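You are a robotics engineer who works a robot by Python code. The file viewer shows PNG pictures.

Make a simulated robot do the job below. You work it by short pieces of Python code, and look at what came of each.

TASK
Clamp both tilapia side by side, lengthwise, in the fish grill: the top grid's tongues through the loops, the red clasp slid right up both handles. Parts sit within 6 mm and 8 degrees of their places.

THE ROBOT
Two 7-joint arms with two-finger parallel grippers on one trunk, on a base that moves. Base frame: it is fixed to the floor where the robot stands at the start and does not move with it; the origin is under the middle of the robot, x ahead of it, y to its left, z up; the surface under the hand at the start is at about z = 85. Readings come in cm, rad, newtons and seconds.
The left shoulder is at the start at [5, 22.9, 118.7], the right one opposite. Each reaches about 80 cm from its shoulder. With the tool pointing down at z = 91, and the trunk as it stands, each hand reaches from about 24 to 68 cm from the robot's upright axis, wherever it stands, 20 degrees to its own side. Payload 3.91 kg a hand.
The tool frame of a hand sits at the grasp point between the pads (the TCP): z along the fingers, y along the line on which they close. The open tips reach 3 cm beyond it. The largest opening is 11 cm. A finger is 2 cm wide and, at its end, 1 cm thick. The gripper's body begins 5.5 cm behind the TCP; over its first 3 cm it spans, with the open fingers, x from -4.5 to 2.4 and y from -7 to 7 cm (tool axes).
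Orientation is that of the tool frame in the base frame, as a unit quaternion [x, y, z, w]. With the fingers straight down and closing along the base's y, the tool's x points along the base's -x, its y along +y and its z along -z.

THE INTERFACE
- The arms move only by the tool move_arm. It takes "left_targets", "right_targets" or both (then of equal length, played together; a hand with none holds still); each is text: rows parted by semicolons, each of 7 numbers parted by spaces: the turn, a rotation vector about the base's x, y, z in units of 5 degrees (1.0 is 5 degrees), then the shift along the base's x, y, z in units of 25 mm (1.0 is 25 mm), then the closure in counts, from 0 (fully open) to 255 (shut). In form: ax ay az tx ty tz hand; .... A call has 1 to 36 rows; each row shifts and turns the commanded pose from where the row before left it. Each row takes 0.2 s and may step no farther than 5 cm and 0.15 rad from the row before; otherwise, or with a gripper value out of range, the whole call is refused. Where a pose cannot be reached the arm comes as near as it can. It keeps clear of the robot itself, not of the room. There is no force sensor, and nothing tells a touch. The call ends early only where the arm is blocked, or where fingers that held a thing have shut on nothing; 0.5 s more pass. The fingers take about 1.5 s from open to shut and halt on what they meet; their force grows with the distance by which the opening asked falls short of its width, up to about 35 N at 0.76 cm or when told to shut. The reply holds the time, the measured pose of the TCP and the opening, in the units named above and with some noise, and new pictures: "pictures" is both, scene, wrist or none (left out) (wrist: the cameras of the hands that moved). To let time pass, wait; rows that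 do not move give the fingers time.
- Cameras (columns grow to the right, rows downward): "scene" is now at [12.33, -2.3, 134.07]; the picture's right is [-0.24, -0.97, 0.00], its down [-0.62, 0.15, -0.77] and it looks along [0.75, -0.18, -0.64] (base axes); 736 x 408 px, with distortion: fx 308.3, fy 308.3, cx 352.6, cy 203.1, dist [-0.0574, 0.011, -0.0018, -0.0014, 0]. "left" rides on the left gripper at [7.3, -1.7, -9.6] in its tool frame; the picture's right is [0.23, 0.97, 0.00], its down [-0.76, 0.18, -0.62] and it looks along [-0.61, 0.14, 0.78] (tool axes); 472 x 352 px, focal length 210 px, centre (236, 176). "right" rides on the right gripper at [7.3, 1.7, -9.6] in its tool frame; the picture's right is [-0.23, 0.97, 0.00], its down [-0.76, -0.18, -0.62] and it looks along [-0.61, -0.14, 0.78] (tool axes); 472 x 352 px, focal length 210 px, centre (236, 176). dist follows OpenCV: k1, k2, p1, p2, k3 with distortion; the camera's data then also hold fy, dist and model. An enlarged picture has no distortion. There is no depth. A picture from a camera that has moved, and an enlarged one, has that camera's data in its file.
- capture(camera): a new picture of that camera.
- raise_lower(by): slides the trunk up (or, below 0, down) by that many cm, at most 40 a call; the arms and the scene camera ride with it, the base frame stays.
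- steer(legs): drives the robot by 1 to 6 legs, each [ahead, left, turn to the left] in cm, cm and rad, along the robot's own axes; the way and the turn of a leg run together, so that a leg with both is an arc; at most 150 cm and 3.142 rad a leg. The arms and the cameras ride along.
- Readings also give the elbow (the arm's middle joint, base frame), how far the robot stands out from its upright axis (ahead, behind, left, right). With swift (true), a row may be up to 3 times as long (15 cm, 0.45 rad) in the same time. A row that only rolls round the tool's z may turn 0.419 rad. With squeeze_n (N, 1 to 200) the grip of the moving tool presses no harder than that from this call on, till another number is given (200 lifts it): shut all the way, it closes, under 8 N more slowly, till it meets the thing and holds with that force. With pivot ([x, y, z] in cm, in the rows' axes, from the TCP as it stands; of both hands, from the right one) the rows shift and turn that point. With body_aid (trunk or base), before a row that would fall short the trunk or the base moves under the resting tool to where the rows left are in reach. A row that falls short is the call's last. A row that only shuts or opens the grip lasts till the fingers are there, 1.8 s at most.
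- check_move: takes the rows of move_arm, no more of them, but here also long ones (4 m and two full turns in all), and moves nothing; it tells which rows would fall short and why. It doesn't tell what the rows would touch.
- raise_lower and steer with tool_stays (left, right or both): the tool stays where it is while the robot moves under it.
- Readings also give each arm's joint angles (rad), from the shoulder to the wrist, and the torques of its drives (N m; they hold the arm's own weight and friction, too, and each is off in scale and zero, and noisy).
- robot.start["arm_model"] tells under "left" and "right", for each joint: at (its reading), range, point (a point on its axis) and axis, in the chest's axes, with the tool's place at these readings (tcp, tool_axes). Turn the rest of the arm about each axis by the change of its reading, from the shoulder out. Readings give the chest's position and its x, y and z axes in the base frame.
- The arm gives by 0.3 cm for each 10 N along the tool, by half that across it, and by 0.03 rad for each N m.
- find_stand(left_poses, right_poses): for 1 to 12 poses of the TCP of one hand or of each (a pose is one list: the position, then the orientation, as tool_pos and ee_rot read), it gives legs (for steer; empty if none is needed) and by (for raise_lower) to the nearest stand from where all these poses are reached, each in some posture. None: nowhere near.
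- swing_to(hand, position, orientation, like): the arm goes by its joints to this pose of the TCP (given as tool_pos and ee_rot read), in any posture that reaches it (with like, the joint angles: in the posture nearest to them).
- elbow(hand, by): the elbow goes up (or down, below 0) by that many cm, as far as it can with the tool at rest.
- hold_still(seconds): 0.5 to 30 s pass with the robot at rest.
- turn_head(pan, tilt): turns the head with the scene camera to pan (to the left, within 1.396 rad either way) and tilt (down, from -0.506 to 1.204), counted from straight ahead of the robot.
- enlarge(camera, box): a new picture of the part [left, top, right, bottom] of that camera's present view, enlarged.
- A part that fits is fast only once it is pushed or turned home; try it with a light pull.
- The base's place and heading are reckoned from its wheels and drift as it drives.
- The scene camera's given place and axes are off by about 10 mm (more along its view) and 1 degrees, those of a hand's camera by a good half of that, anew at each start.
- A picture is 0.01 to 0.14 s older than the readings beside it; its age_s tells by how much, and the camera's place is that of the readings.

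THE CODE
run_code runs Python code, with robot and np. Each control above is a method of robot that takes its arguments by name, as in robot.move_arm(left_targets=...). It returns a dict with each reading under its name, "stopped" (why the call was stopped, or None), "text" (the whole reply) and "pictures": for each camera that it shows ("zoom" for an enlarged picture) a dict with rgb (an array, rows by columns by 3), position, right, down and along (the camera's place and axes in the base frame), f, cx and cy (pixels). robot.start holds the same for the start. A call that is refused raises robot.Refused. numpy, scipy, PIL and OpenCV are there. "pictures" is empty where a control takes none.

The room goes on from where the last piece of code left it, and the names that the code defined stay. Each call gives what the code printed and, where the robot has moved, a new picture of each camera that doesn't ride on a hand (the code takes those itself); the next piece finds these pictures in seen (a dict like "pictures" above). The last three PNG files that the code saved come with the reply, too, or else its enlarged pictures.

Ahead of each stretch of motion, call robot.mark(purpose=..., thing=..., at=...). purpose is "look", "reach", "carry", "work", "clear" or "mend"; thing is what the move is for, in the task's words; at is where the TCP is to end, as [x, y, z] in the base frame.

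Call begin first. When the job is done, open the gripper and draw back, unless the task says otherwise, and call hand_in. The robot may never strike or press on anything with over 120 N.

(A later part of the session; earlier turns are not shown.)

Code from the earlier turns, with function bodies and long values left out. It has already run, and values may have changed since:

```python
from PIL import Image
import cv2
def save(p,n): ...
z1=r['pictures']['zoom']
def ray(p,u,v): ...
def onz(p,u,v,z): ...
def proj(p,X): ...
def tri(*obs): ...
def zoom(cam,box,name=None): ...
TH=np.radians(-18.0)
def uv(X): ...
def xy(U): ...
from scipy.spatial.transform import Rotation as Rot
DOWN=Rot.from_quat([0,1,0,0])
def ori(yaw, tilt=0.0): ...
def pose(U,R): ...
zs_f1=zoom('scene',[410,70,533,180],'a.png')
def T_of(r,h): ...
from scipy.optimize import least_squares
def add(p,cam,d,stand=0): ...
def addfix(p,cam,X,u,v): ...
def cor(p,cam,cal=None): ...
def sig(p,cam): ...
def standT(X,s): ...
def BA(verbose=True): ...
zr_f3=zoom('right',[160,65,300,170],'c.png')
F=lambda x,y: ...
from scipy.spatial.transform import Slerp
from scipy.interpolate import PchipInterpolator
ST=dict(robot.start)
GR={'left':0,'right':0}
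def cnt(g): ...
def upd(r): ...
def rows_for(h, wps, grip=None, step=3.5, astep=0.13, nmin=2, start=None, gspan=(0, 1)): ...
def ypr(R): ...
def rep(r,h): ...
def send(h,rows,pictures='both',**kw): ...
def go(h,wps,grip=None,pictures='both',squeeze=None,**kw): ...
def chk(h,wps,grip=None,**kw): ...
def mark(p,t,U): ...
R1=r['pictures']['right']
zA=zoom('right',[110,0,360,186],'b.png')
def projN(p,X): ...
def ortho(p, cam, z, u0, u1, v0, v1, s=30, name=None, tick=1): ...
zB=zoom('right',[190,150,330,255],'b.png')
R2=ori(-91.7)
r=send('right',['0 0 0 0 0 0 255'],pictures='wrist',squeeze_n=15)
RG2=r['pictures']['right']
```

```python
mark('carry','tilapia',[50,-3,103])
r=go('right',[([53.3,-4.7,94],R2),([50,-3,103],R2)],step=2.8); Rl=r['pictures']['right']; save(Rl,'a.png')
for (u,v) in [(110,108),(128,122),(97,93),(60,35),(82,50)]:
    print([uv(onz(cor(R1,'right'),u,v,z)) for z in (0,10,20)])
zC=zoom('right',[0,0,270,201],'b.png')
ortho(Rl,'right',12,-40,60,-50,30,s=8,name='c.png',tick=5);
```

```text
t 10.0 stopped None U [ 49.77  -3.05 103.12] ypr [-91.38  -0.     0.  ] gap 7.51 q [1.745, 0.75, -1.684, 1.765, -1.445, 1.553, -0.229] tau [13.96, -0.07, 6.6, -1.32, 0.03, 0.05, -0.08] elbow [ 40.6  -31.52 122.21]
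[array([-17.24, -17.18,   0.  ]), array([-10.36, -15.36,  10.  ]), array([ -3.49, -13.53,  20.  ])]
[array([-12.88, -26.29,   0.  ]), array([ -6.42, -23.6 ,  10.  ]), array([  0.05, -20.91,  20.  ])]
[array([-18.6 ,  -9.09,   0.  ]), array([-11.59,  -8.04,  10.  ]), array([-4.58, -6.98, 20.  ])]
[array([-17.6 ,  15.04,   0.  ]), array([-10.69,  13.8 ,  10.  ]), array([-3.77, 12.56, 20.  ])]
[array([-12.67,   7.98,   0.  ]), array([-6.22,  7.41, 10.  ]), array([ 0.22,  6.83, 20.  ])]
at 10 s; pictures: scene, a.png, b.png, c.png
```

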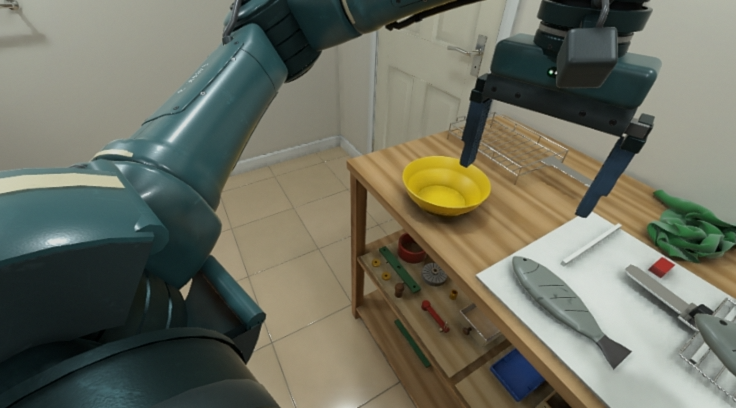

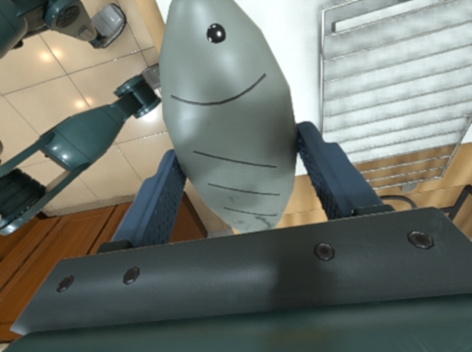

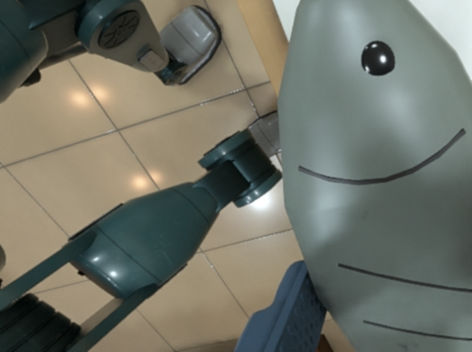

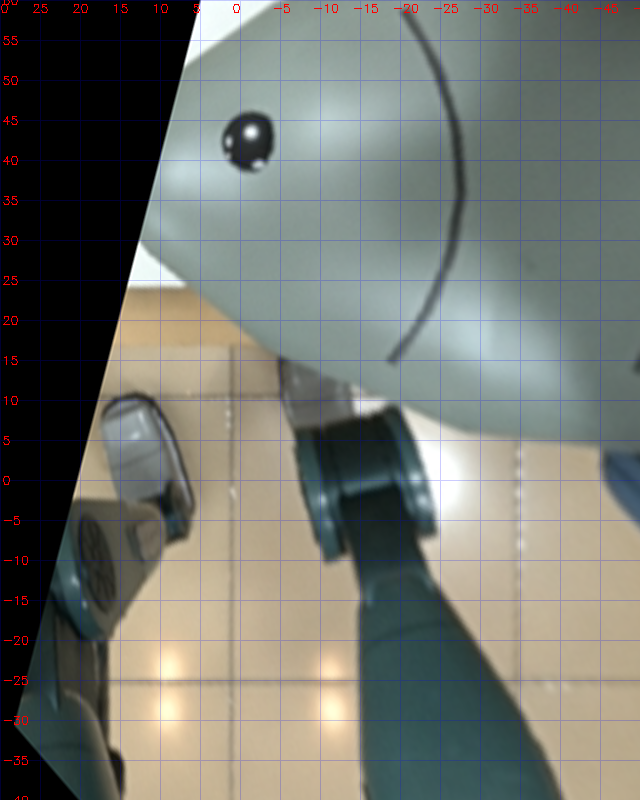

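```python
def leg_to(U,hd):
    x,y,h=ST['robot x, y, heading']; X=xy([U[0],U[1],0]); th=TH+np.radians(hd)-h
    d=np.array([[np.cos(h),np.sin(h)],[-np.sin(h),np.cos(h)]])@(X[:2]-[x,y])
    if abs(th)>1e-3:
        V=np.array([[np.sin(th),-(1-np.cos(th))],[1-np.cos(th),np.sin(th)]])/th; d=np.linalg.solve(V,d)
    return [round(float(d[0]),2),round(float(d[1]),2),round(float(th),4)]
def base(r):
    x,y,h=r['robot x, y, heading']; print('base',uv([x,y,0])[:2],np.degrees(h-TH),'chest',uv(r['chest position']),'out',r['stands out'],'stopped',r['stopped'])
mark('carry','tilapia',[89.3,60.5,98])
lg=leg_to([3.6,20],52); print(lg)
r=robot.steer(legs=[lg],tool_stays='right'); upd(r); base(r); rep(r,'right')
x,y,h=r['robot x, y, heading']
if r['stopped'] is None and np.linalg.norm(uv([x,y,0])[:2]-[3.6,20])<8:
    lg=leg_to([11,62],np.degrees(h-TH)); print(lg)
    r=robot.steer(legs=[lg]); upd(r); base(r); rep(r,'right')
    r=robot.turn_head(pan=-1.0,tilt=0.62); upd(r); S2=r['pictures']['scene']
```

```text
[14.34, 14.54, 0.5934]
base [ 3.43 20.07] 51.34614367661391 chest [  3.53  20.   118.79] out [44.5, 29.5, 44.8, 56.7] stopped None
t 15.4 stopped None U [ 49.63  -3.22 103.04] ypr [-91.95  -0.22   0.29] gap 7.51 q [1.845, 2.47, -1.504, 2.302, -1.576, 1.885, -0.817] tau [-3.79, -2.88, 5.08, 0.27, -0.05, -0.01, -0.04] elbow [ 26.98 -20.61 112.87]
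[37.47, 20.28, 0.0]
base [10.7  62.54] 51.28884789710083 chest [ 10.94  62.41 118.67] out [44.5, 29.5, 44.8, 56.7] stopped None
t 18.1 stopped None U [ 57.09  38.89 103.1 ] ypr [-91.95  -0.22   0.29] gap 7.51 q [1.847, 2.468, -1.504, 2.302, -1.576, 1.885, -0.817] tau [-3.21, -2.4, 5.11, -0.05, -0.02, -0.05, -0.06] elbow [ 34.09  21.62 112.53]
at 20 s; pictures: scene
```

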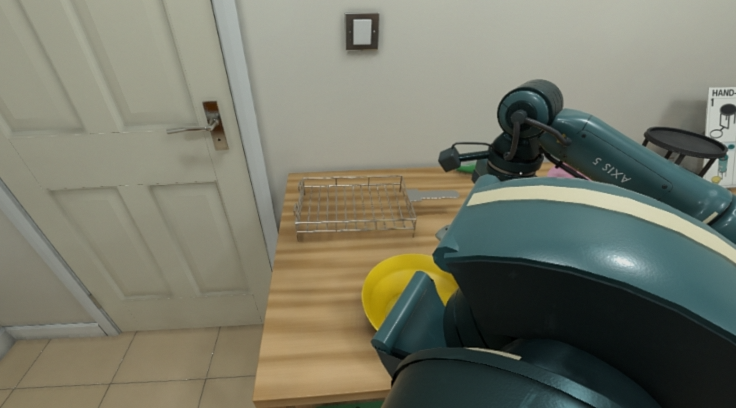

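```python
zk1=zoom('scene',[285,170,408,245],'a.png')
zk2=zoom('scene',[345,170,468,245],'b.png')
zk3=zoom('scene',[280,160,470,265],'c.png')
```

```text
at 20 s; pictures: a.png, b.png, c.png
```

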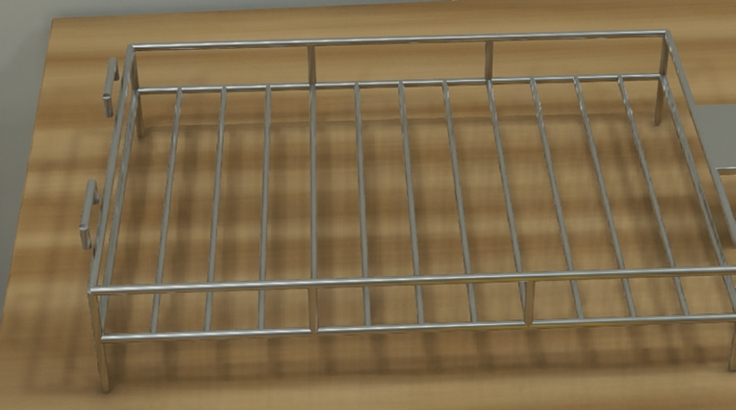

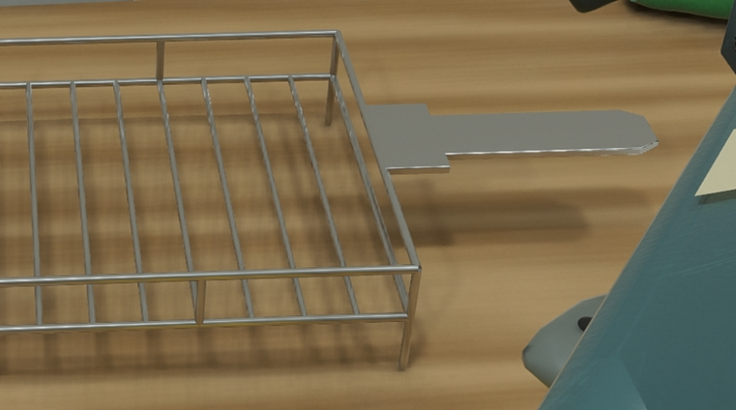

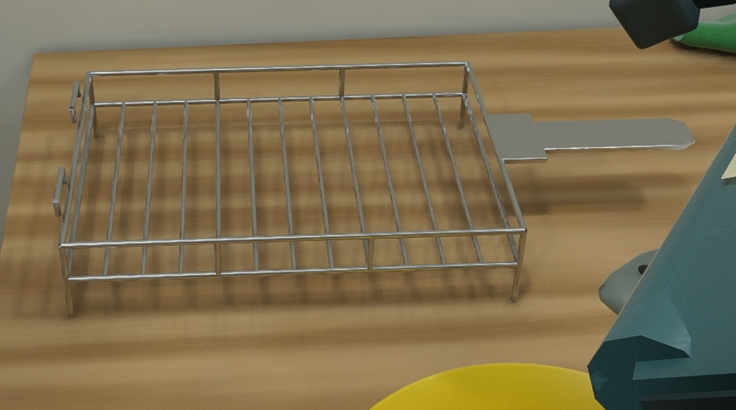

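```python
KO=[]
def addk(p,cam,d):
    for k,(u,v) in d.items(): KO.append((p,cam,k,u,v))
d1=dict(ktNL=(92,290),ktFL=(132,47),ktFR=(667,34),kmNL=(101,338),kmFL=(137,91),kmFR=(663,76),kfNL=(107,390),kfFL=(141,136),kfFR=(658,124))
d2=dict(ktNR=(418,268),kmNR=(410,316),kfNR=(403,368))
addk(zk1,'scene',d1); addk(zk2,'scene',d2)
def kpt(x,n):
    uc,vc,a,W,L,zm,zt,zf=x
    z={'t':zt,'m':zm,'f':zf}[n[1]]; du={'N':-1,'F':1}[n[2]]*W/2; dv={'L':1,'R':-1,'l':1/3,'r':-1/3}[n[3]]*L/2
    return np.array([uc+du*np.cos(a)-dv*np.sin(a),vc+du*np.sin(a)+dv*np.cos(a),z])
def fitk(KO,wz=20):
    def res(x):
        return np.r_[np.concatenate([(proj(cor(p,c),xy(kpt(x,n)))-[u,v])/sig(p,c) for p,c,n,u,v in KO]),(x[7]-85.1)*wz]
    s=least_squares(res,[85,58,0,19,27,88,90.5,85]); print(s.x,'yaw',np.degrees(s.x[2]),'rms',np.sqrt(np.mean(s.fun**2)),'max',np.abs(s.fun).max()); return s.x
KX=fitk(KO)
for n,(u,v) in dict(plN=(449,166),plF=(427,104),tipN=(658,141),tipF=(646,120),tapN=(640,150),tapF=(622,111)).items(): print(n,uv(onz(cor(zk2,'scene'),u,v,KX[6]+0.2)))
chk('right',[([75,54,101],ori(-90)),([89.3,60.5,98],ori(-90)),([89.3,60.5,91.5],ori(-90))])
```

```text
[85.18 57.66 -0.05 18.85 26.84 88.01 90.6  85.1 ] yaw -2.9476817213516138 rms 0.39867203790946143 max 1.050513199352121
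plN [81.8  41.51 90.8 ]
plF [86.81 41.14 90.8 ]
tipN [82.74 31.49 90.8 ]
tipF [84.45 31.39 90.8 ]
tapN [82.13 32.57 90.8 ]
tapF [85.29 32.23 90.8 ]
15 rows: every row is in reach
at 20 s; pictures: scene
```

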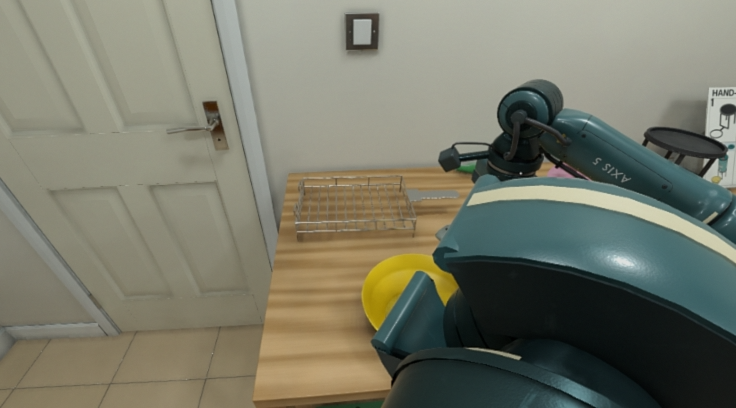

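```python
def K(du,dv,z):
    a=KX[2]; return np.array([KX[0]+du*np.cos(a)-dv*np.sin(a),KX[1]+du*np.sin(a)+dv*np.cos(a),z])
def Kinv(U):
    a=KX[2]; d=np.array(U[:2])-KX[:2]; return np.array([d[0]*np.cos(a)+d[1]*np.sin(a),-d[0]*np.sin(a)+d[1]*np.cos(a),U[2]])
P,Rr=T_of(robot.start,'left')
for (u,v) in [(342,374),(316,360),(316,345),(325,312),(333,283),(323,272),(332,235),(353,140)]:
    o,d=ray(cor(zs_f1,'scene'),u,v); o=Rr.inv().apply(o-P); d=Rr.inv().apply(d); print(o+d*(0.95-o[0])/d[0])
Rk=ori(-90+np.degrees(KX[2]))
mark('carry','tilapia',K(4.4,2.6,91.6))
r=go('right',[([76,53,101.5],Rk),(K(4.4,2.6,97.5),Rk)]); Rh=r['pictures']['right']; save(Rh,'a.png'); H1=T_of(r,'right')
zh1=zoom('right',[0,0,236,176],'b.png')
zs=zoom('scene',[280,140,470,265],'c.png')
```

```text
[0.95 5.64 3.11]
[0.95 6.54 3.01]
[0.95 6.66 2.52]
[0.95 6.65 1.34]
[0.95 6.64 0.35]
[0.95 7.02 0.13]
[ 0.95  7.03 -1.06]
[ 0.95  7.12 -3.87]
t 23.4 stopped None U [89.79 60.08 97.49] ypr [-93.03   0.06   0.09] gap 7.51 q [1.508, 1.114, -1.548, 0.726, -1.567, 1.527, -1.011] tau [12.53, 1.76, 4.15, 0.16, -0.02, 0.04, 0.02] elbow [ 62.35  47.4  118.07]
at 23 s; pictures: scene, a.png, b.png, c.png
```

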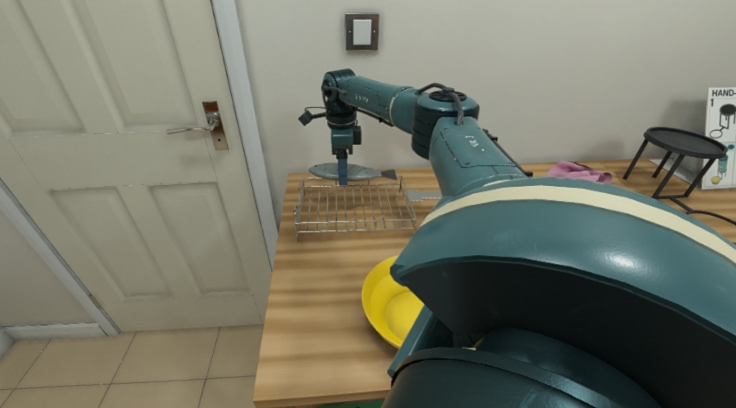

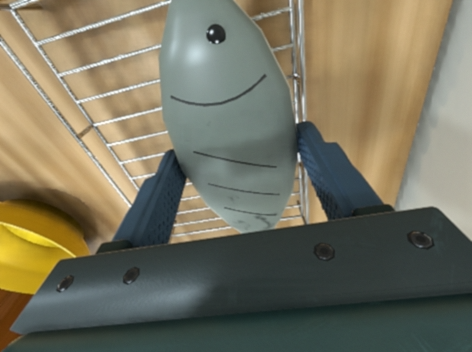

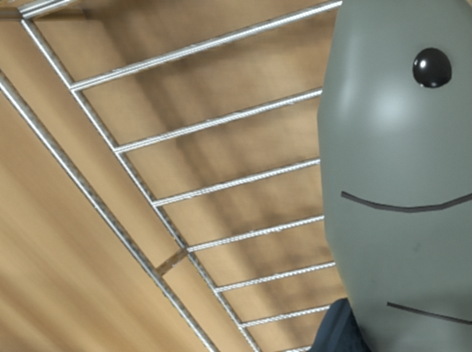

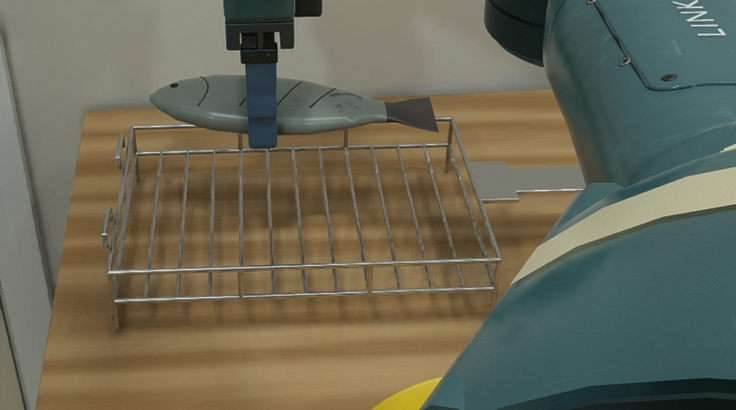

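```python
def draw(p,cam,segs,name,pts=(),scale=1):
    im=cv2.resize(np.ascontiguousarray(p['rgb']),None,fx=scale,fy=scale,interpolation=cv2.INTER_CUBIC); q=cor(p,cam)
    for a,b in segs:
        L=np.array([xy(a+(b-a)*t) for t in np.linspace(0,1,20)]); ok=(L-q['position'])@q['along']>1
        if ok.sum()>1: cv2.polylines(im,[np.round(((projN(q,L[ok])+0.5)*scale-0.5)*16).astype(np.int32)],False,(255,0,0),1,cv2.LINE_AA,4)
    for a in pts:
        c=(projN(q,xy(a))+0.5)*scale-0.5; cv2.circle(im,(int(round(c[0])),int(round(c[1]))),2,(0,255,0),-1)
    Image.fromarray(im).save(name)
def ksegs():
    S=[]
    for l in 'tm':
        c=[kpt(KX,'k'+l+n) for n in ('NL','FL','FR','NR')]; S+=[(c[i],c[(i+1)%4]) for i in range(4)]
    for n in ('NL','FL','FR','NR'): S.append((kpt(KX,'kt'+n),kpt(KX,'kf'+n)))
    for n in ('Nl','Fl','Fr','Nr'): S.append((kpt(KX,'kt'+n),kpt(KX,'km'+n)))
    return S
def tips(h='right'):
    P,R_=T_of(ST,h); g=ST[h+'_finger_gap']/2
    return [uv(P+R_.apply([x,s*(g+t),3])) for x in(-1,1) for s in(-1,1) for t in (0,1)]
draw(Rh,'right',ksegs(),'a.png',tips(),2)
zs2=zoom('scene',[295,150,418,220],'c.png'); print(zs['f'],zs2['f'],uv(zs2['position']),uv(zk1['position']),ST['chest position'],ST['chest axes'])
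draw(zs2,'scene',ksegs(),'b.png',tips())
```

```text
999.3 1798.8 [ 22.66  63.72 134.84] [ 22.66  63.73 134.78] [29.62, 56.11, 118.76] [[0.836, 0.5488, -0.0001], [-0.5488, 0.836, 0.0003], [0.0002, -0.0002, 1.0]]
at 23 s; pictures: a.png, c.png, b.png
```

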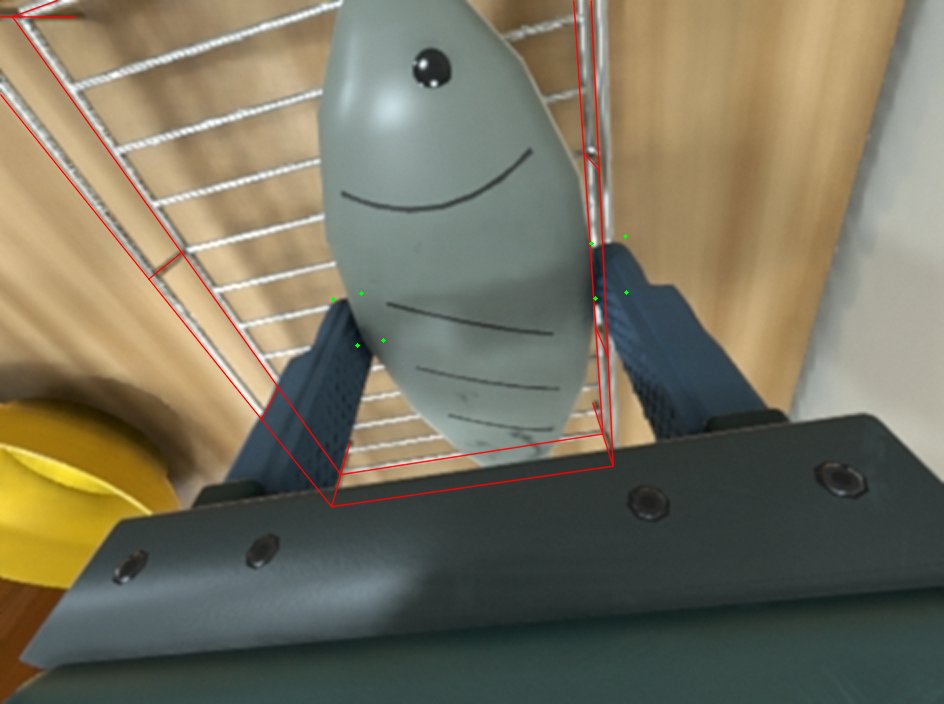

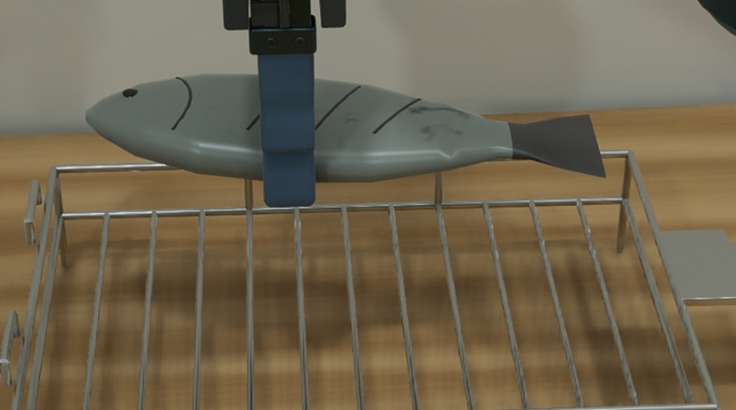

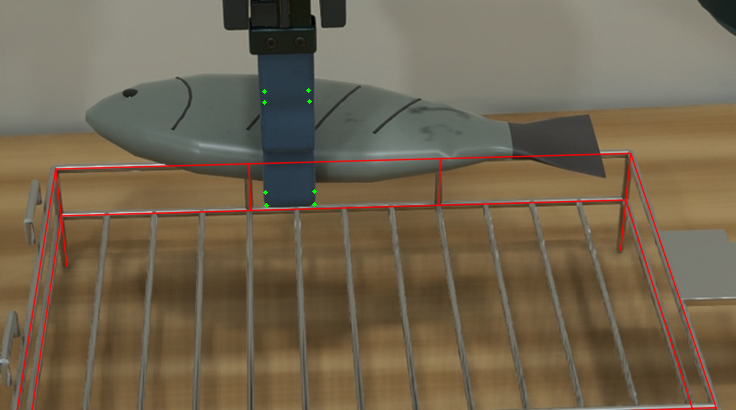

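```python
zh2=zoom('right',[230,0,388,118],'a.png')
zh3=zoom('right',[160,150,318,268],'b.png')
```

```text
at 23 s; pictures: a.png, b.png
```

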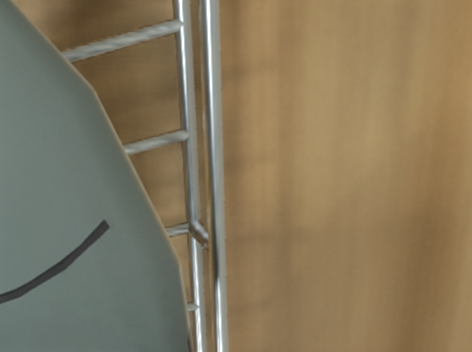

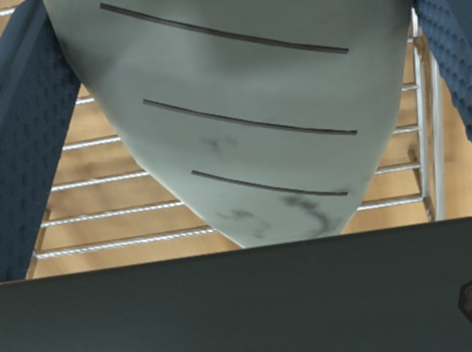

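```python
addk(zh1,'right',dict(kmNL=(25,15),kmNl=(186,251),ktNl=(157,276)))
addk(zh2,'right',dict(kmFl=(194,227),ktFl=(219,250)))
addk(zh3,'right',dict(kmFR=(425,197),kmNR=(35,255)))
KX=fitk(KO,wz=3)
_=fitk(KO[12:]+[],wz=3)
for (p,u,v) in [(zh2,210,5),(zh2,221.5,345),(zh3,440,215)]: print('far rim',Kinv(uv(onz(cor(p,'right'),u,v,KX[6]))))
for (p,u,v) in [(zh1,2,80),(zh1,211,349)]: print('near rim',Kinv(uv(onz(cor(p,'right'),u,v,KX[6]))))
print('TCP',Kinv(uv(ST['right_tool_pos'])))
S_=cor(zs2,'scene')
for n,a,b in [('eye',(zh1,432.5,67),(130,93.5)),('gl_n',(zh1,342,193),(173,129)),('gl_f',(zh2,107,224),(177,77)),('s1f',(zh3,349,51),(360,86)),('s3n',(zh3,191,172),(374.5,133)),('s3f',(zh3,348,193),(420,99))]:
    X,e=tri((cor(a[0],'right'),a[1],a[2]),(S_,*b)); print(n,Kinv(uv(X)),e)
def onu(p,u,v,du):
    o,d=ray(p,u,v); a=Kinv(uv(o)); b=Kinv(uv(o+d))-a; return a+b*(du-a[0])/b[0]
du=Kinv(uv(ST['right_tool_pos']))[0]
for n,(u,v) in dict(nose=(85,117),neck=(511,141),tail=(597.5,145.5),mid=(290,128)).items(): print(n,onu(S_,u,v,du))
```

```text
[85.45 57.57 -0.05 18.93 26.88 87.82 90.4  84.89] yaw -3.0937107501893544 rms 0.9026203500890679 max 1.8932923719693522
[ 95.7   73.51  -0.06 -12.98 -18.38 119.46 117.72  85.1 ] yaw -3.159759182547604 rms 0.9563941522460608 max 1.835555976791909
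far rim [ 9.47  9.25 90.4 ]
far rim [ 9.47  2.01 90.4 ]
far rim [  9.43 -11.56  90.4 ]
near rim [-9.5  11.73 90.4 ]
near rim [-9.6  0.4 90.4]
TCP [ 4.2   2.74 97.49]
eye [ 4.72  9.3  96.91] [0.06, 0.06]
gl_n [ 1.99  7.43 96.72] [0.03, 0.03]
gl_f [ 6.36  7.37 96.77] [0.06, 0.06]
s1f [ 6.69  0.11 95.26] [0.84, 0.84]
s3n [ 2.23 -0.9  96.15] [0.02, 0.02]
s3f [ 5.84 -3.09 95.68] [0.03, 0.03]
nose [ 4.2  11.3  96.11]
neck [ 4.2  -6.93 94.4 ]
tail [  4.2  -10.72  94.06]
mid [ 4.2   2.62 95.32]
at 23 s; pictures: none, as the robot has not moved
```

```python
Rk=ori(-90+np.degrees(KX[2]))
r=go('right',[(K(4.27,2.45,94.5),Rk),(K(4.27,2.45,91.55),Rk)],step=1.6); print(Kinv(uv(ST['right_tool_pos'])))
Rp=r['pictures']['right']; draw(Rp,'right',ksegs(),'a.png',(),2)
zs=zoom('scene',[285,165,425,250],'b.png')
```

```text
t 25.0 stopped None U [89.76 59.82 91.61] ypr [-93.03   0.06   0.09] gap 7.51 q [1.367, 1.08, -1.541, 0.665, -1.513, 1.401, -1.044] tau [12.86, 3.72, 3.95, -0.37, -0.08, 0.09, -0.02] elbow [ 62.57  48.05 115.33]
[ 4.18  2.49 91.61]
at 25 s; pictures: scene, a.png, b.png
```

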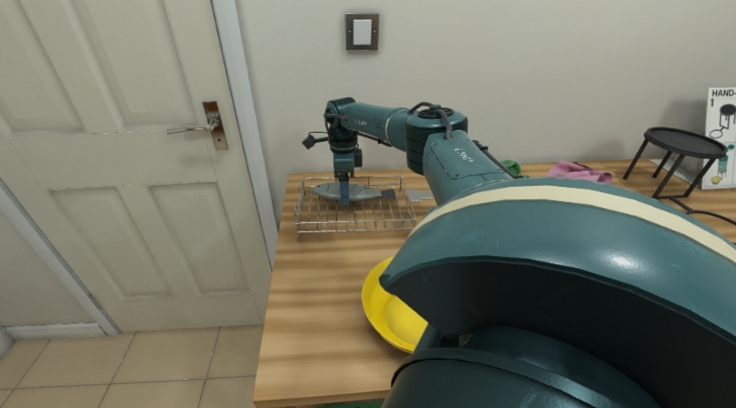

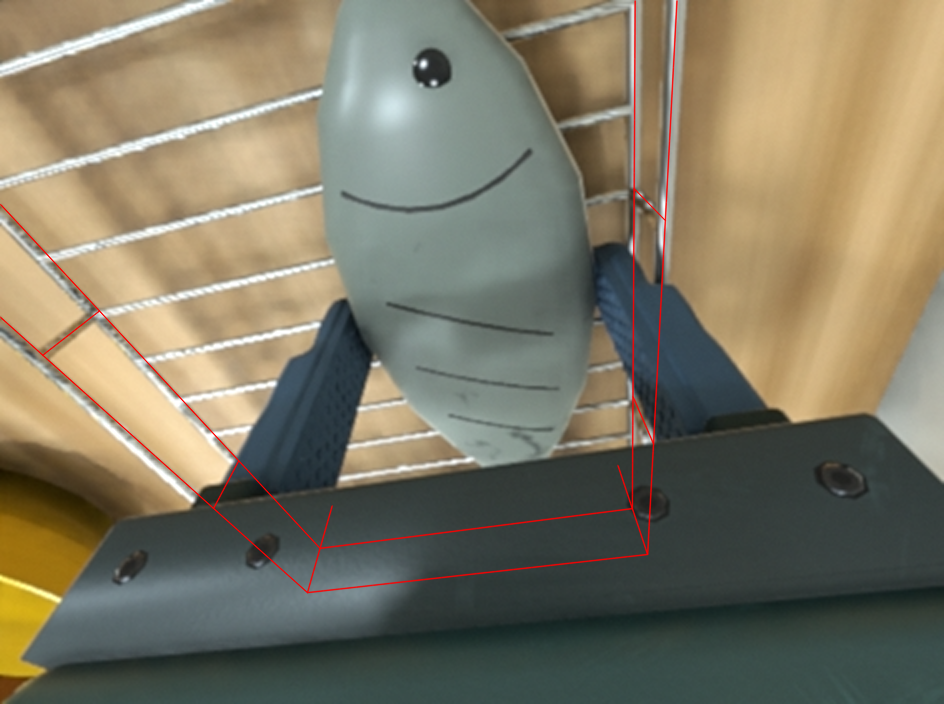

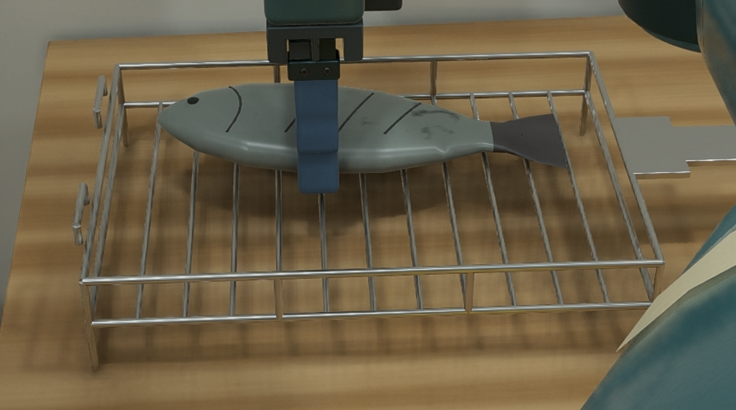

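```python
def krow(du,dv,dz,g,rot=(0,0,0)):
    d=xy(K(du,dv,dz))-xy(K(0,0,0)); return ' '.join('%.4f'%x for x in list(np.array(rot)/5)+list(d/2.5))+' %d'%g
r=send('right',[krow(0.15,0,-0.1,255),krow(0,0,0,255)],pictures='none'); print(Kinv(uv(ST['right_tool_pos'])))
mark('clear','tilapia',K(4.2,2.45,98))
g=cnt(8.0)
r=send('right',[krow(-0.12,0,0,g),krow(0,0,0,g),krow(0,0,0,g)],pictures='wrist'); print(Kinv(uv(ST['right_tool_pos'])))
draw(r['pictures']['right'],'right',ksegs(),'a.png',(),2)
if ST['right_finger_gap']>7.85:
    U=uv(ST['right_tool_pos'])
    r=go('right',[(U+[0,0,6],T_of(ST,'right')[1])],step=2.2); Rq=r['pictures']['right']; draw(Rq,'right',ksegs(),'b.png',(),2)
zs=zoom('scene',[285,165,425,250],'c.png')
```

```text
t 25.4 stopped None U [89.85 59.74 91.53] ypr [-93.03   0.06   0.09] gap 7.51 q [1.365, 1.073, -1.541, 0.649, -1.511, 1.401, -1.052] tau [12.18, 3.26, 3.8, -0.34, -0.11, -0.03, 0.03] elbow [ 62.53  48.19 115.49]
[ 4.27  2.4  91.53]
t 26.5 stopped None U [89.78 59.76 91.62] ypr [-93.03   0.06   0.09] gap 8.01 q [1.365, 1.079, -1.541, 0.663, -1.513, 1.4, -1.044] tau [11.0, 2.58, 3.54, -0.42, -0.05, 0.05, -0.02] elbow [ 62.41  47.84 115.53]
[ 4.2   2.42 91.62]
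t 27.7 stopped None U [89.68 59.62 97.59] ypr [-93.03  -0.03   0.16] gap 8.01 q [1.497, 1.127, -1.529, 0.742, -1.576, 1.529, -1.009] tau [11.18, 1.32, 3.79, -0.11, -0.06, 0.07, 0.0] elbow [ 62.48  47.04 118.02]
at 28 s; pictures: scene, a.png, b.png, c.png
```

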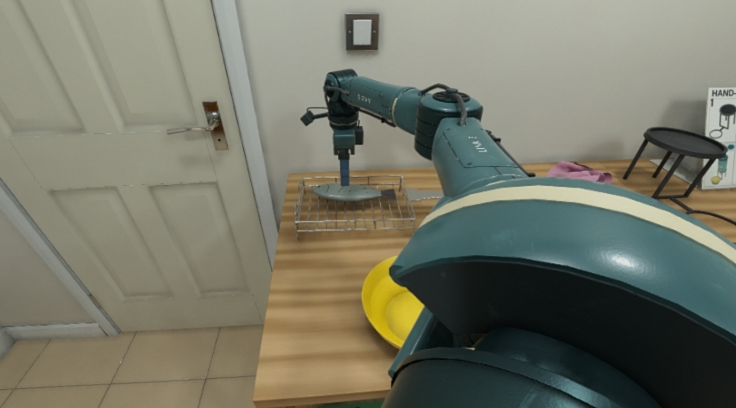

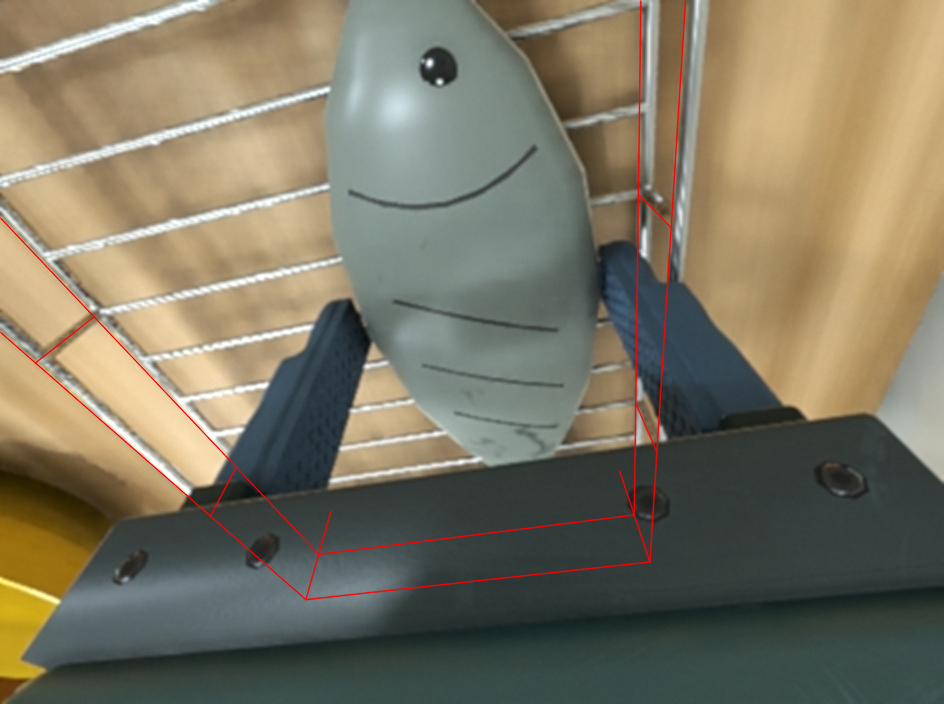

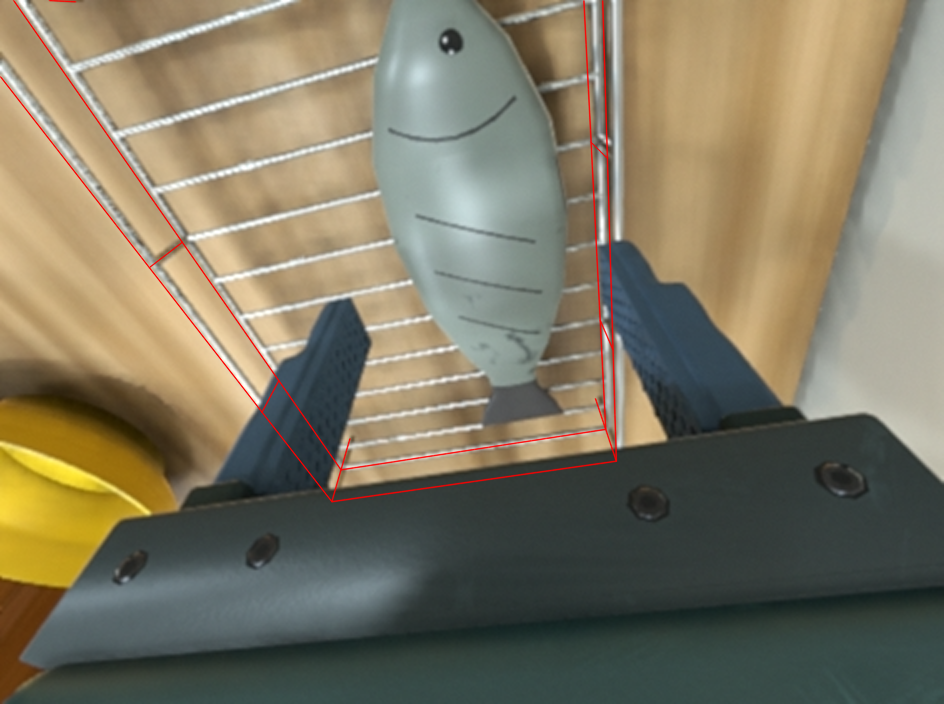

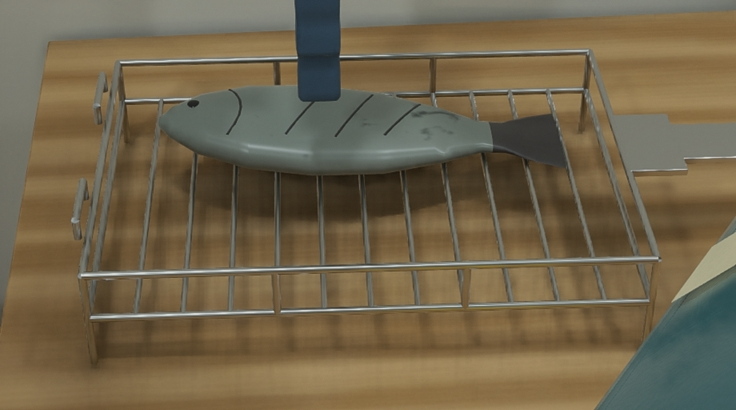

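```python
def fitk2(KO,fixz=True):
    def full(y): return np.r_[y[:3],KX[3:5],KX[5:]+y[3]]
    def res(y):
        x=full(y); return np.r_[np.concatenate([(proj(cor(p,c),xy(kpt(x,n)))-[u,v])/sig(p,c) for p,c,n,u,v in KO]),y[3]*(30 if fixz else 1)]
    s=least_squares(res,np.r_[KX[:3],0]); x=full(s.x); print(x,'yaw',np.degrees(x[2]),'rms',np.sqrt(np.mean(s.fun**2)),'max',np.abs(s.fun).max()); return x
KO=[]
h=lambda a,b:((a+0.5)/2-0.5,(b+0.5)/2-0.5)
addk(Rq,'right',dict(kmNl=h(186,239),ktNl=h(156,263),kmFl=h(599,141),ktFl=h(617,155),kmFR=h(609,427),kmNR=h(344,466)))
addk(zs,'scene',dict(ktNL=(81,274),ktFL=(120,64),ktFR=(589,52),ktNR=(657,259),kmNL=(90,318),kmNR=(650,301),kmFR=(586,90),kmFL=(125,102)))
KX=fitk2(KO)
ortho(Rq,'right',89.3,74,98,42,72,s=32,name='a.png')
for n,(u,v) in dict(a=(375,165),b=(392,240),c=(553,130),d=(567,205),neck1=(488,385),neck2=(535,380)).items(): print(n,Kinv(uv(onz(cor(Rq,'right'),*h(u,v),89.3 if len(n)==1 else 88.6))))
for n,a,b in [('eye',(451,41),(193,103.5)),('gl_n',(388,130),(228,134)),('gl_f',(515,97),(232,89))]:
    X,e=tri((cor(Rq,'right'),*h(*a)),(cor(zs,'scene'),*b)); print(n,Kinv(uv(X)),e)
print([Kinv(uv(onz(cor(Rq,'right'),*h(u,v),88.1))) for u,v in [(482,424),(565,413)]])
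```

```text
[85.79 57.64 -0.06 18.93 26.88 87.81 90.39 84.89] yaw -3.368770751032053 rms 0.5906143402080201 max 1.7188853690826535
a [ 0.61  5.84 89.3 ]
b [ 0.23  2.8  89.3 ]
c [ 7.46  5.53 89.3 ]
d [ 7.73  2.63 89.3 ]
neck1 [ 2.48 -7.11 88.6 ]
neck2 [ 5.19 -7.34 88.6 ]
eye [ 4.5   9.   90.74] [0.05, 0.05]
gl_n [ 1.77  7.07 90.53] [0.02, 0.02]
gl_f [ 6.18  7.02 90.53] [0.03, 0.03]
[array([  1.35, -10.85,  88.1 ]), array([  6.68, -11.03,  88.1 ])]
at 28 s; pictures: a.png
```

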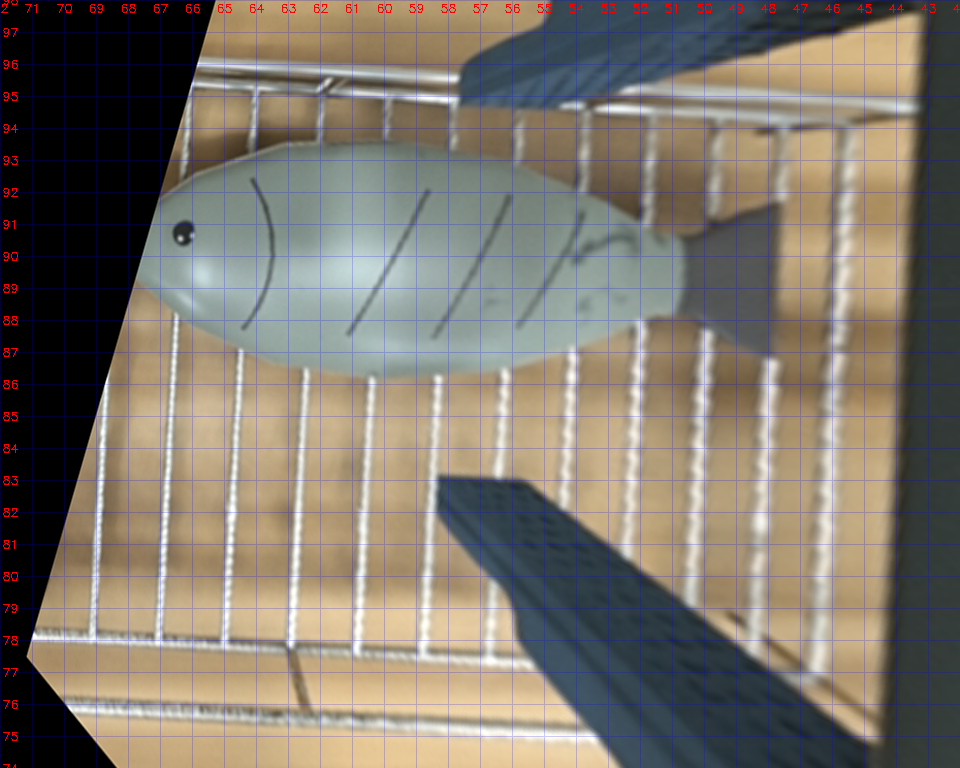

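```python
S_=cor(seen['scene'],'scene')
a,b=uv(onz(S_,253,402,84.9)),uv(onz(cor(zs,'scene'),50,41,84.9)); print(a,b,np.degrees(np.arctan2(b[1]-a[1],b[0]-a[0])))
R1_=ori(-90.4)
wps=[([72,40,100],R1_),([52.2,19.5,96],R1_)]
chk('right',wps+[([52.2,19.5,89],R1_)])
mark('reach','tilapia',[52.2,19.5,89])
r=go('right',wps,grip=cnt(9.8),step=4.2); Rf=r['pictures']['right']; save(Rf,'a.png')
ortho(Rf,'right',86.8,42,66,2,32,name='b.png');
```

```text
[42.64 76.94 84.9 ] [108.36  75.99  84.9 ] -0.8266359326770423
19 rows: every row is in reach
t 32.0 stopped None U [52.27 19.71 95.89] ypr [-90.55  -0.09   0.07] gap 9.8 q [0.583, 2.566, -1.988, 1.913, -0.616, 0.579, -2.07] tau [-6.08, 9.19, 2.15, -2.47, -0.13, 0.08, 0.0] elbow [ 37.28  29.42 139.24]
at 32 s; pictures: scene, a.png, b.png
```

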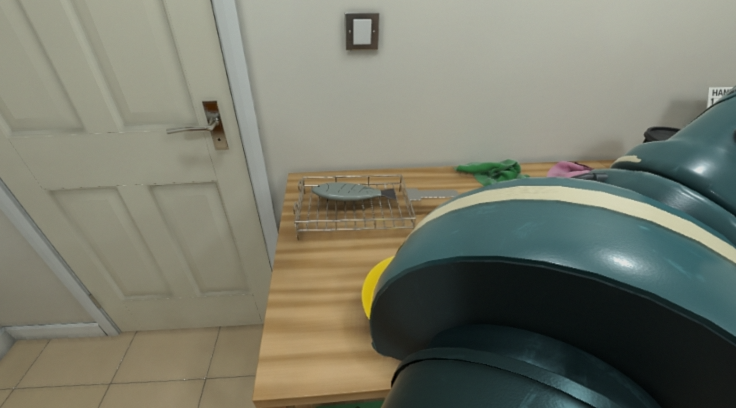

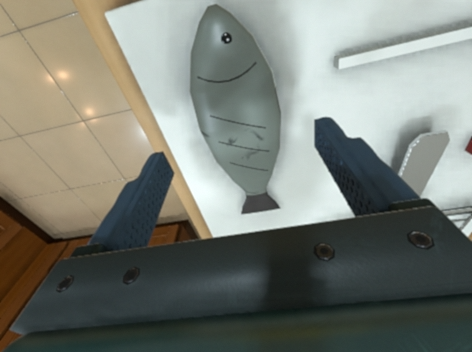

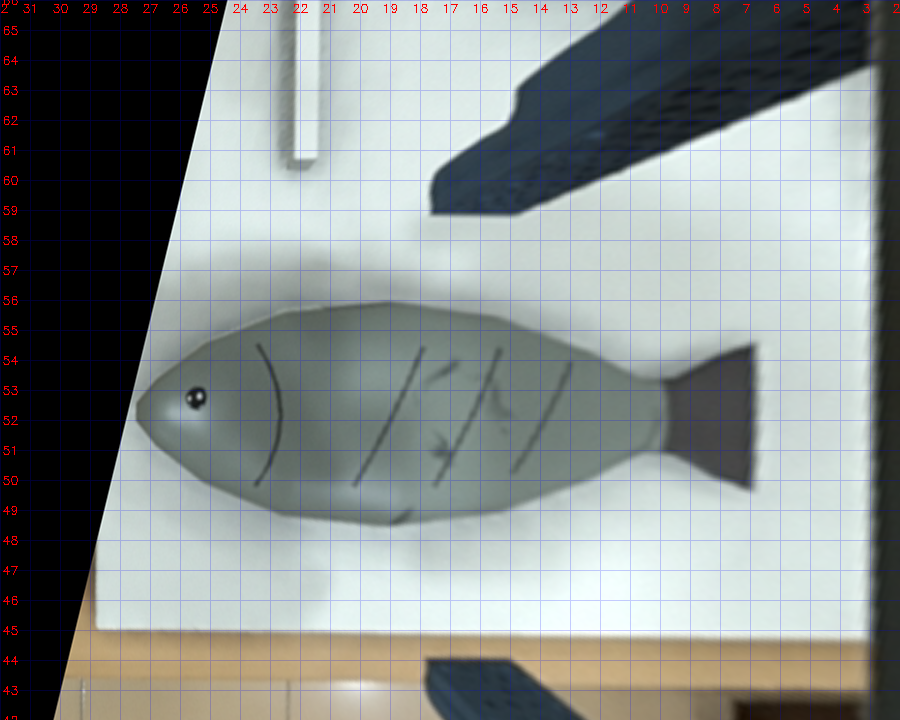

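```python
st=(xy([52.2,19.55,96]),R1_)
r=go('right',[([52.2,18.8,89.0],R1_)],step=2.5,pictures='wrist',start=st); Rf2=r['pictures']['right']; save(Rf2,'a.png')
U=uv(ST['right_tool_pos'])
if r['stopped'] is None and np.linalg.norm(U-[52.2,18.8,89])<0.4:
    r=send('right',['0 0 0 0 0 0 255'],pictures='wrist',squeeze_n=15); RG1=r['pictures']['right']; save(RG1,'b.png'); G1=T_of(r,'right')
```

```text
t 33.2 stopped None U [52.27 18.96 88.9 ] ypr [-90.39  -0.23  -0.12] gap 9.8 q [0.698, 2.382, -2.142, 1.826, -0.648, 0.44, -2.056] tau [-6.08, 9.74, 1.44, -2.02, -0.15, 0.0, 0.02] elbow [ 39.98  26.42 134.4 ]
t 34.7 stopped None U [52.24 18.97 88.91] ypr [-90.39  -0.16  -0.03] gap 7.54 q [0.698, 2.382, -2.142, 1.827, -0.648, 0.44, -2.056] tau [-5.61, 9.97, 1.51, -2.31, -0.07, -0.01, -0.02] elbow [ 39.98  26.42 134.4 ]
at 35 s; pictures: scene, a.png, b.png
```

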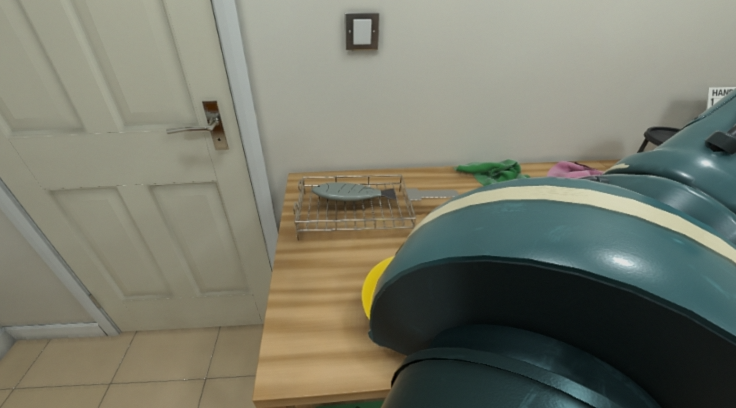

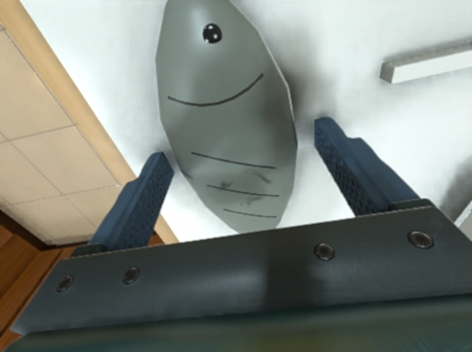

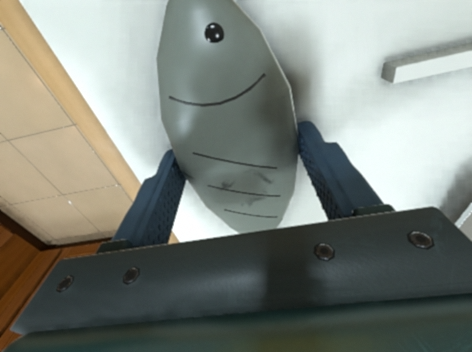

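```python
Rk=ori(-90+np.degrees(KX[2]))
mark('carry','tilapia',K(-4.1,2.45,91.45))
st=(xy([52.2,18.8,89]),R1_)
r=go('right',[([52.6,19.2,94.5],R1_),([68,35,101],Rk),([80,55,99],Rk),(K(-4.2,2.45,95.3),Rk)],start=st,step=3.8); Rh=r['pictures']['right']; draw(Rh,'right',ksegs(),'a.png',tips(),2)
print(Kinv(uv(ST['right_tool_pos'])))
zs=zoom('scene',[285,165,425,250]); draw(zs,'scene',ksegs(),'b.png',tips())
```

```text
t 39.3 stopped None U [81.9  60.41 95.12] ypr [-93.19   0.06  -0.32] gap 7.54 q [-0.805, 2.354, -0.229, 1.3, -0.428, 0.864, -1.091] tau [11.98, 8.53, 1.79, -4.41, -0.11, 0.07, -0.09] elbow [ 59.66  51.31 132.33]
[-4.04  2.54 95.12]
at 39 s; pictures: scene, a.png, b.png
```

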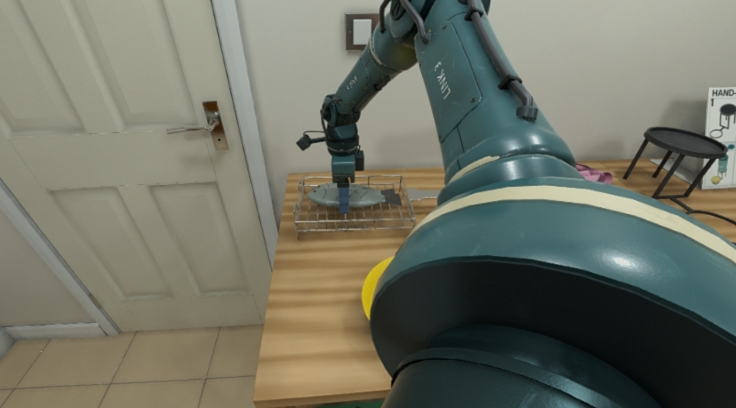

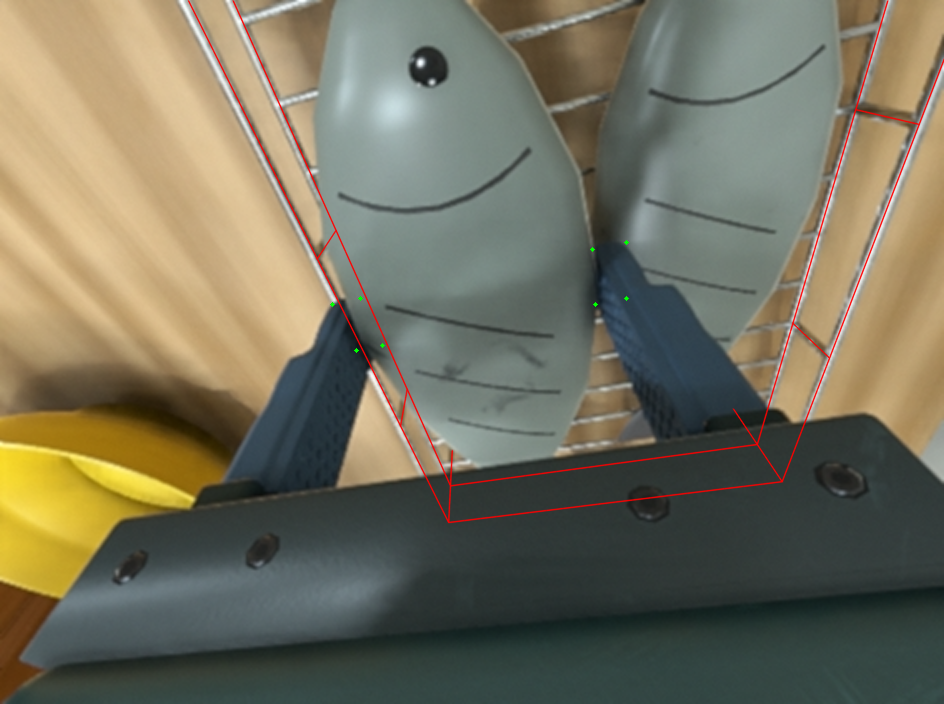

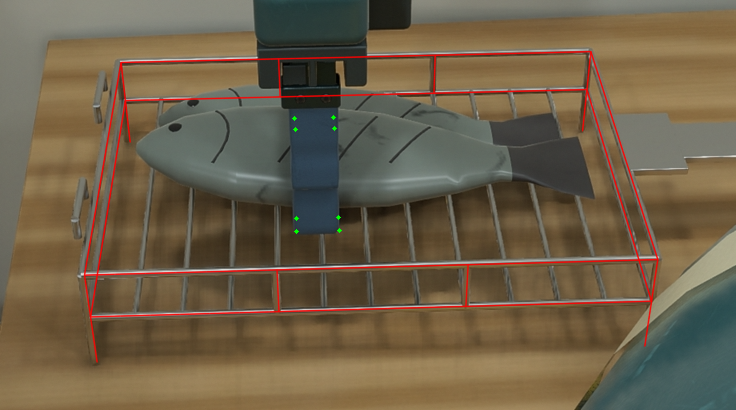

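```python
def KR(ax,deg):
    a=xy(K(*ax))-xy(K(0,0,0)); return Rot.from_rotvec(a/np.linalg.norm(a)*np.radians(deg))
def Mpose(du,dv,z,roll):
    R_=KR((0,1,0),roll)*Rk; return (uv(xy(K(du,dv,z))-R_.apply([0,0,3])),R_)
def Mnow():
    P,R_=T_of(ST,'right'); return Kinv(uv(P+R_.apply([0,0,3])))
r=go('right',[Mpose(-4.8,2.5,91.4,10),Mpose(-4.8,2.5,90.05,10)],step=1.0,astep=0.07); print(Mnow())
Rh=r['pictures']['right']; draw(Rh,'right',ksegs(),'a.png',tips(),2)
zs=zoom('scene',[285,165,425,250]); draw(zs,'scene',ksegs(),'b.png',tips())
```

```text
t 40.7 stopped None U [81.53 60.3  93.2 ] ypr [-93.61  -0.12  -9.77] gap 7.54 q [-0.977, 2.299, -0.094, 1.105, -0.353, 1.077, -1.173] tau [12.7, 7.69, 1.8, -4.54, -0.05, 0.19, 0.02] elbow [ 61.32  51.81 128.37]
[-4.92  2.42 90.24]
at 41 s; pictures: scene, a.png, b.png
```

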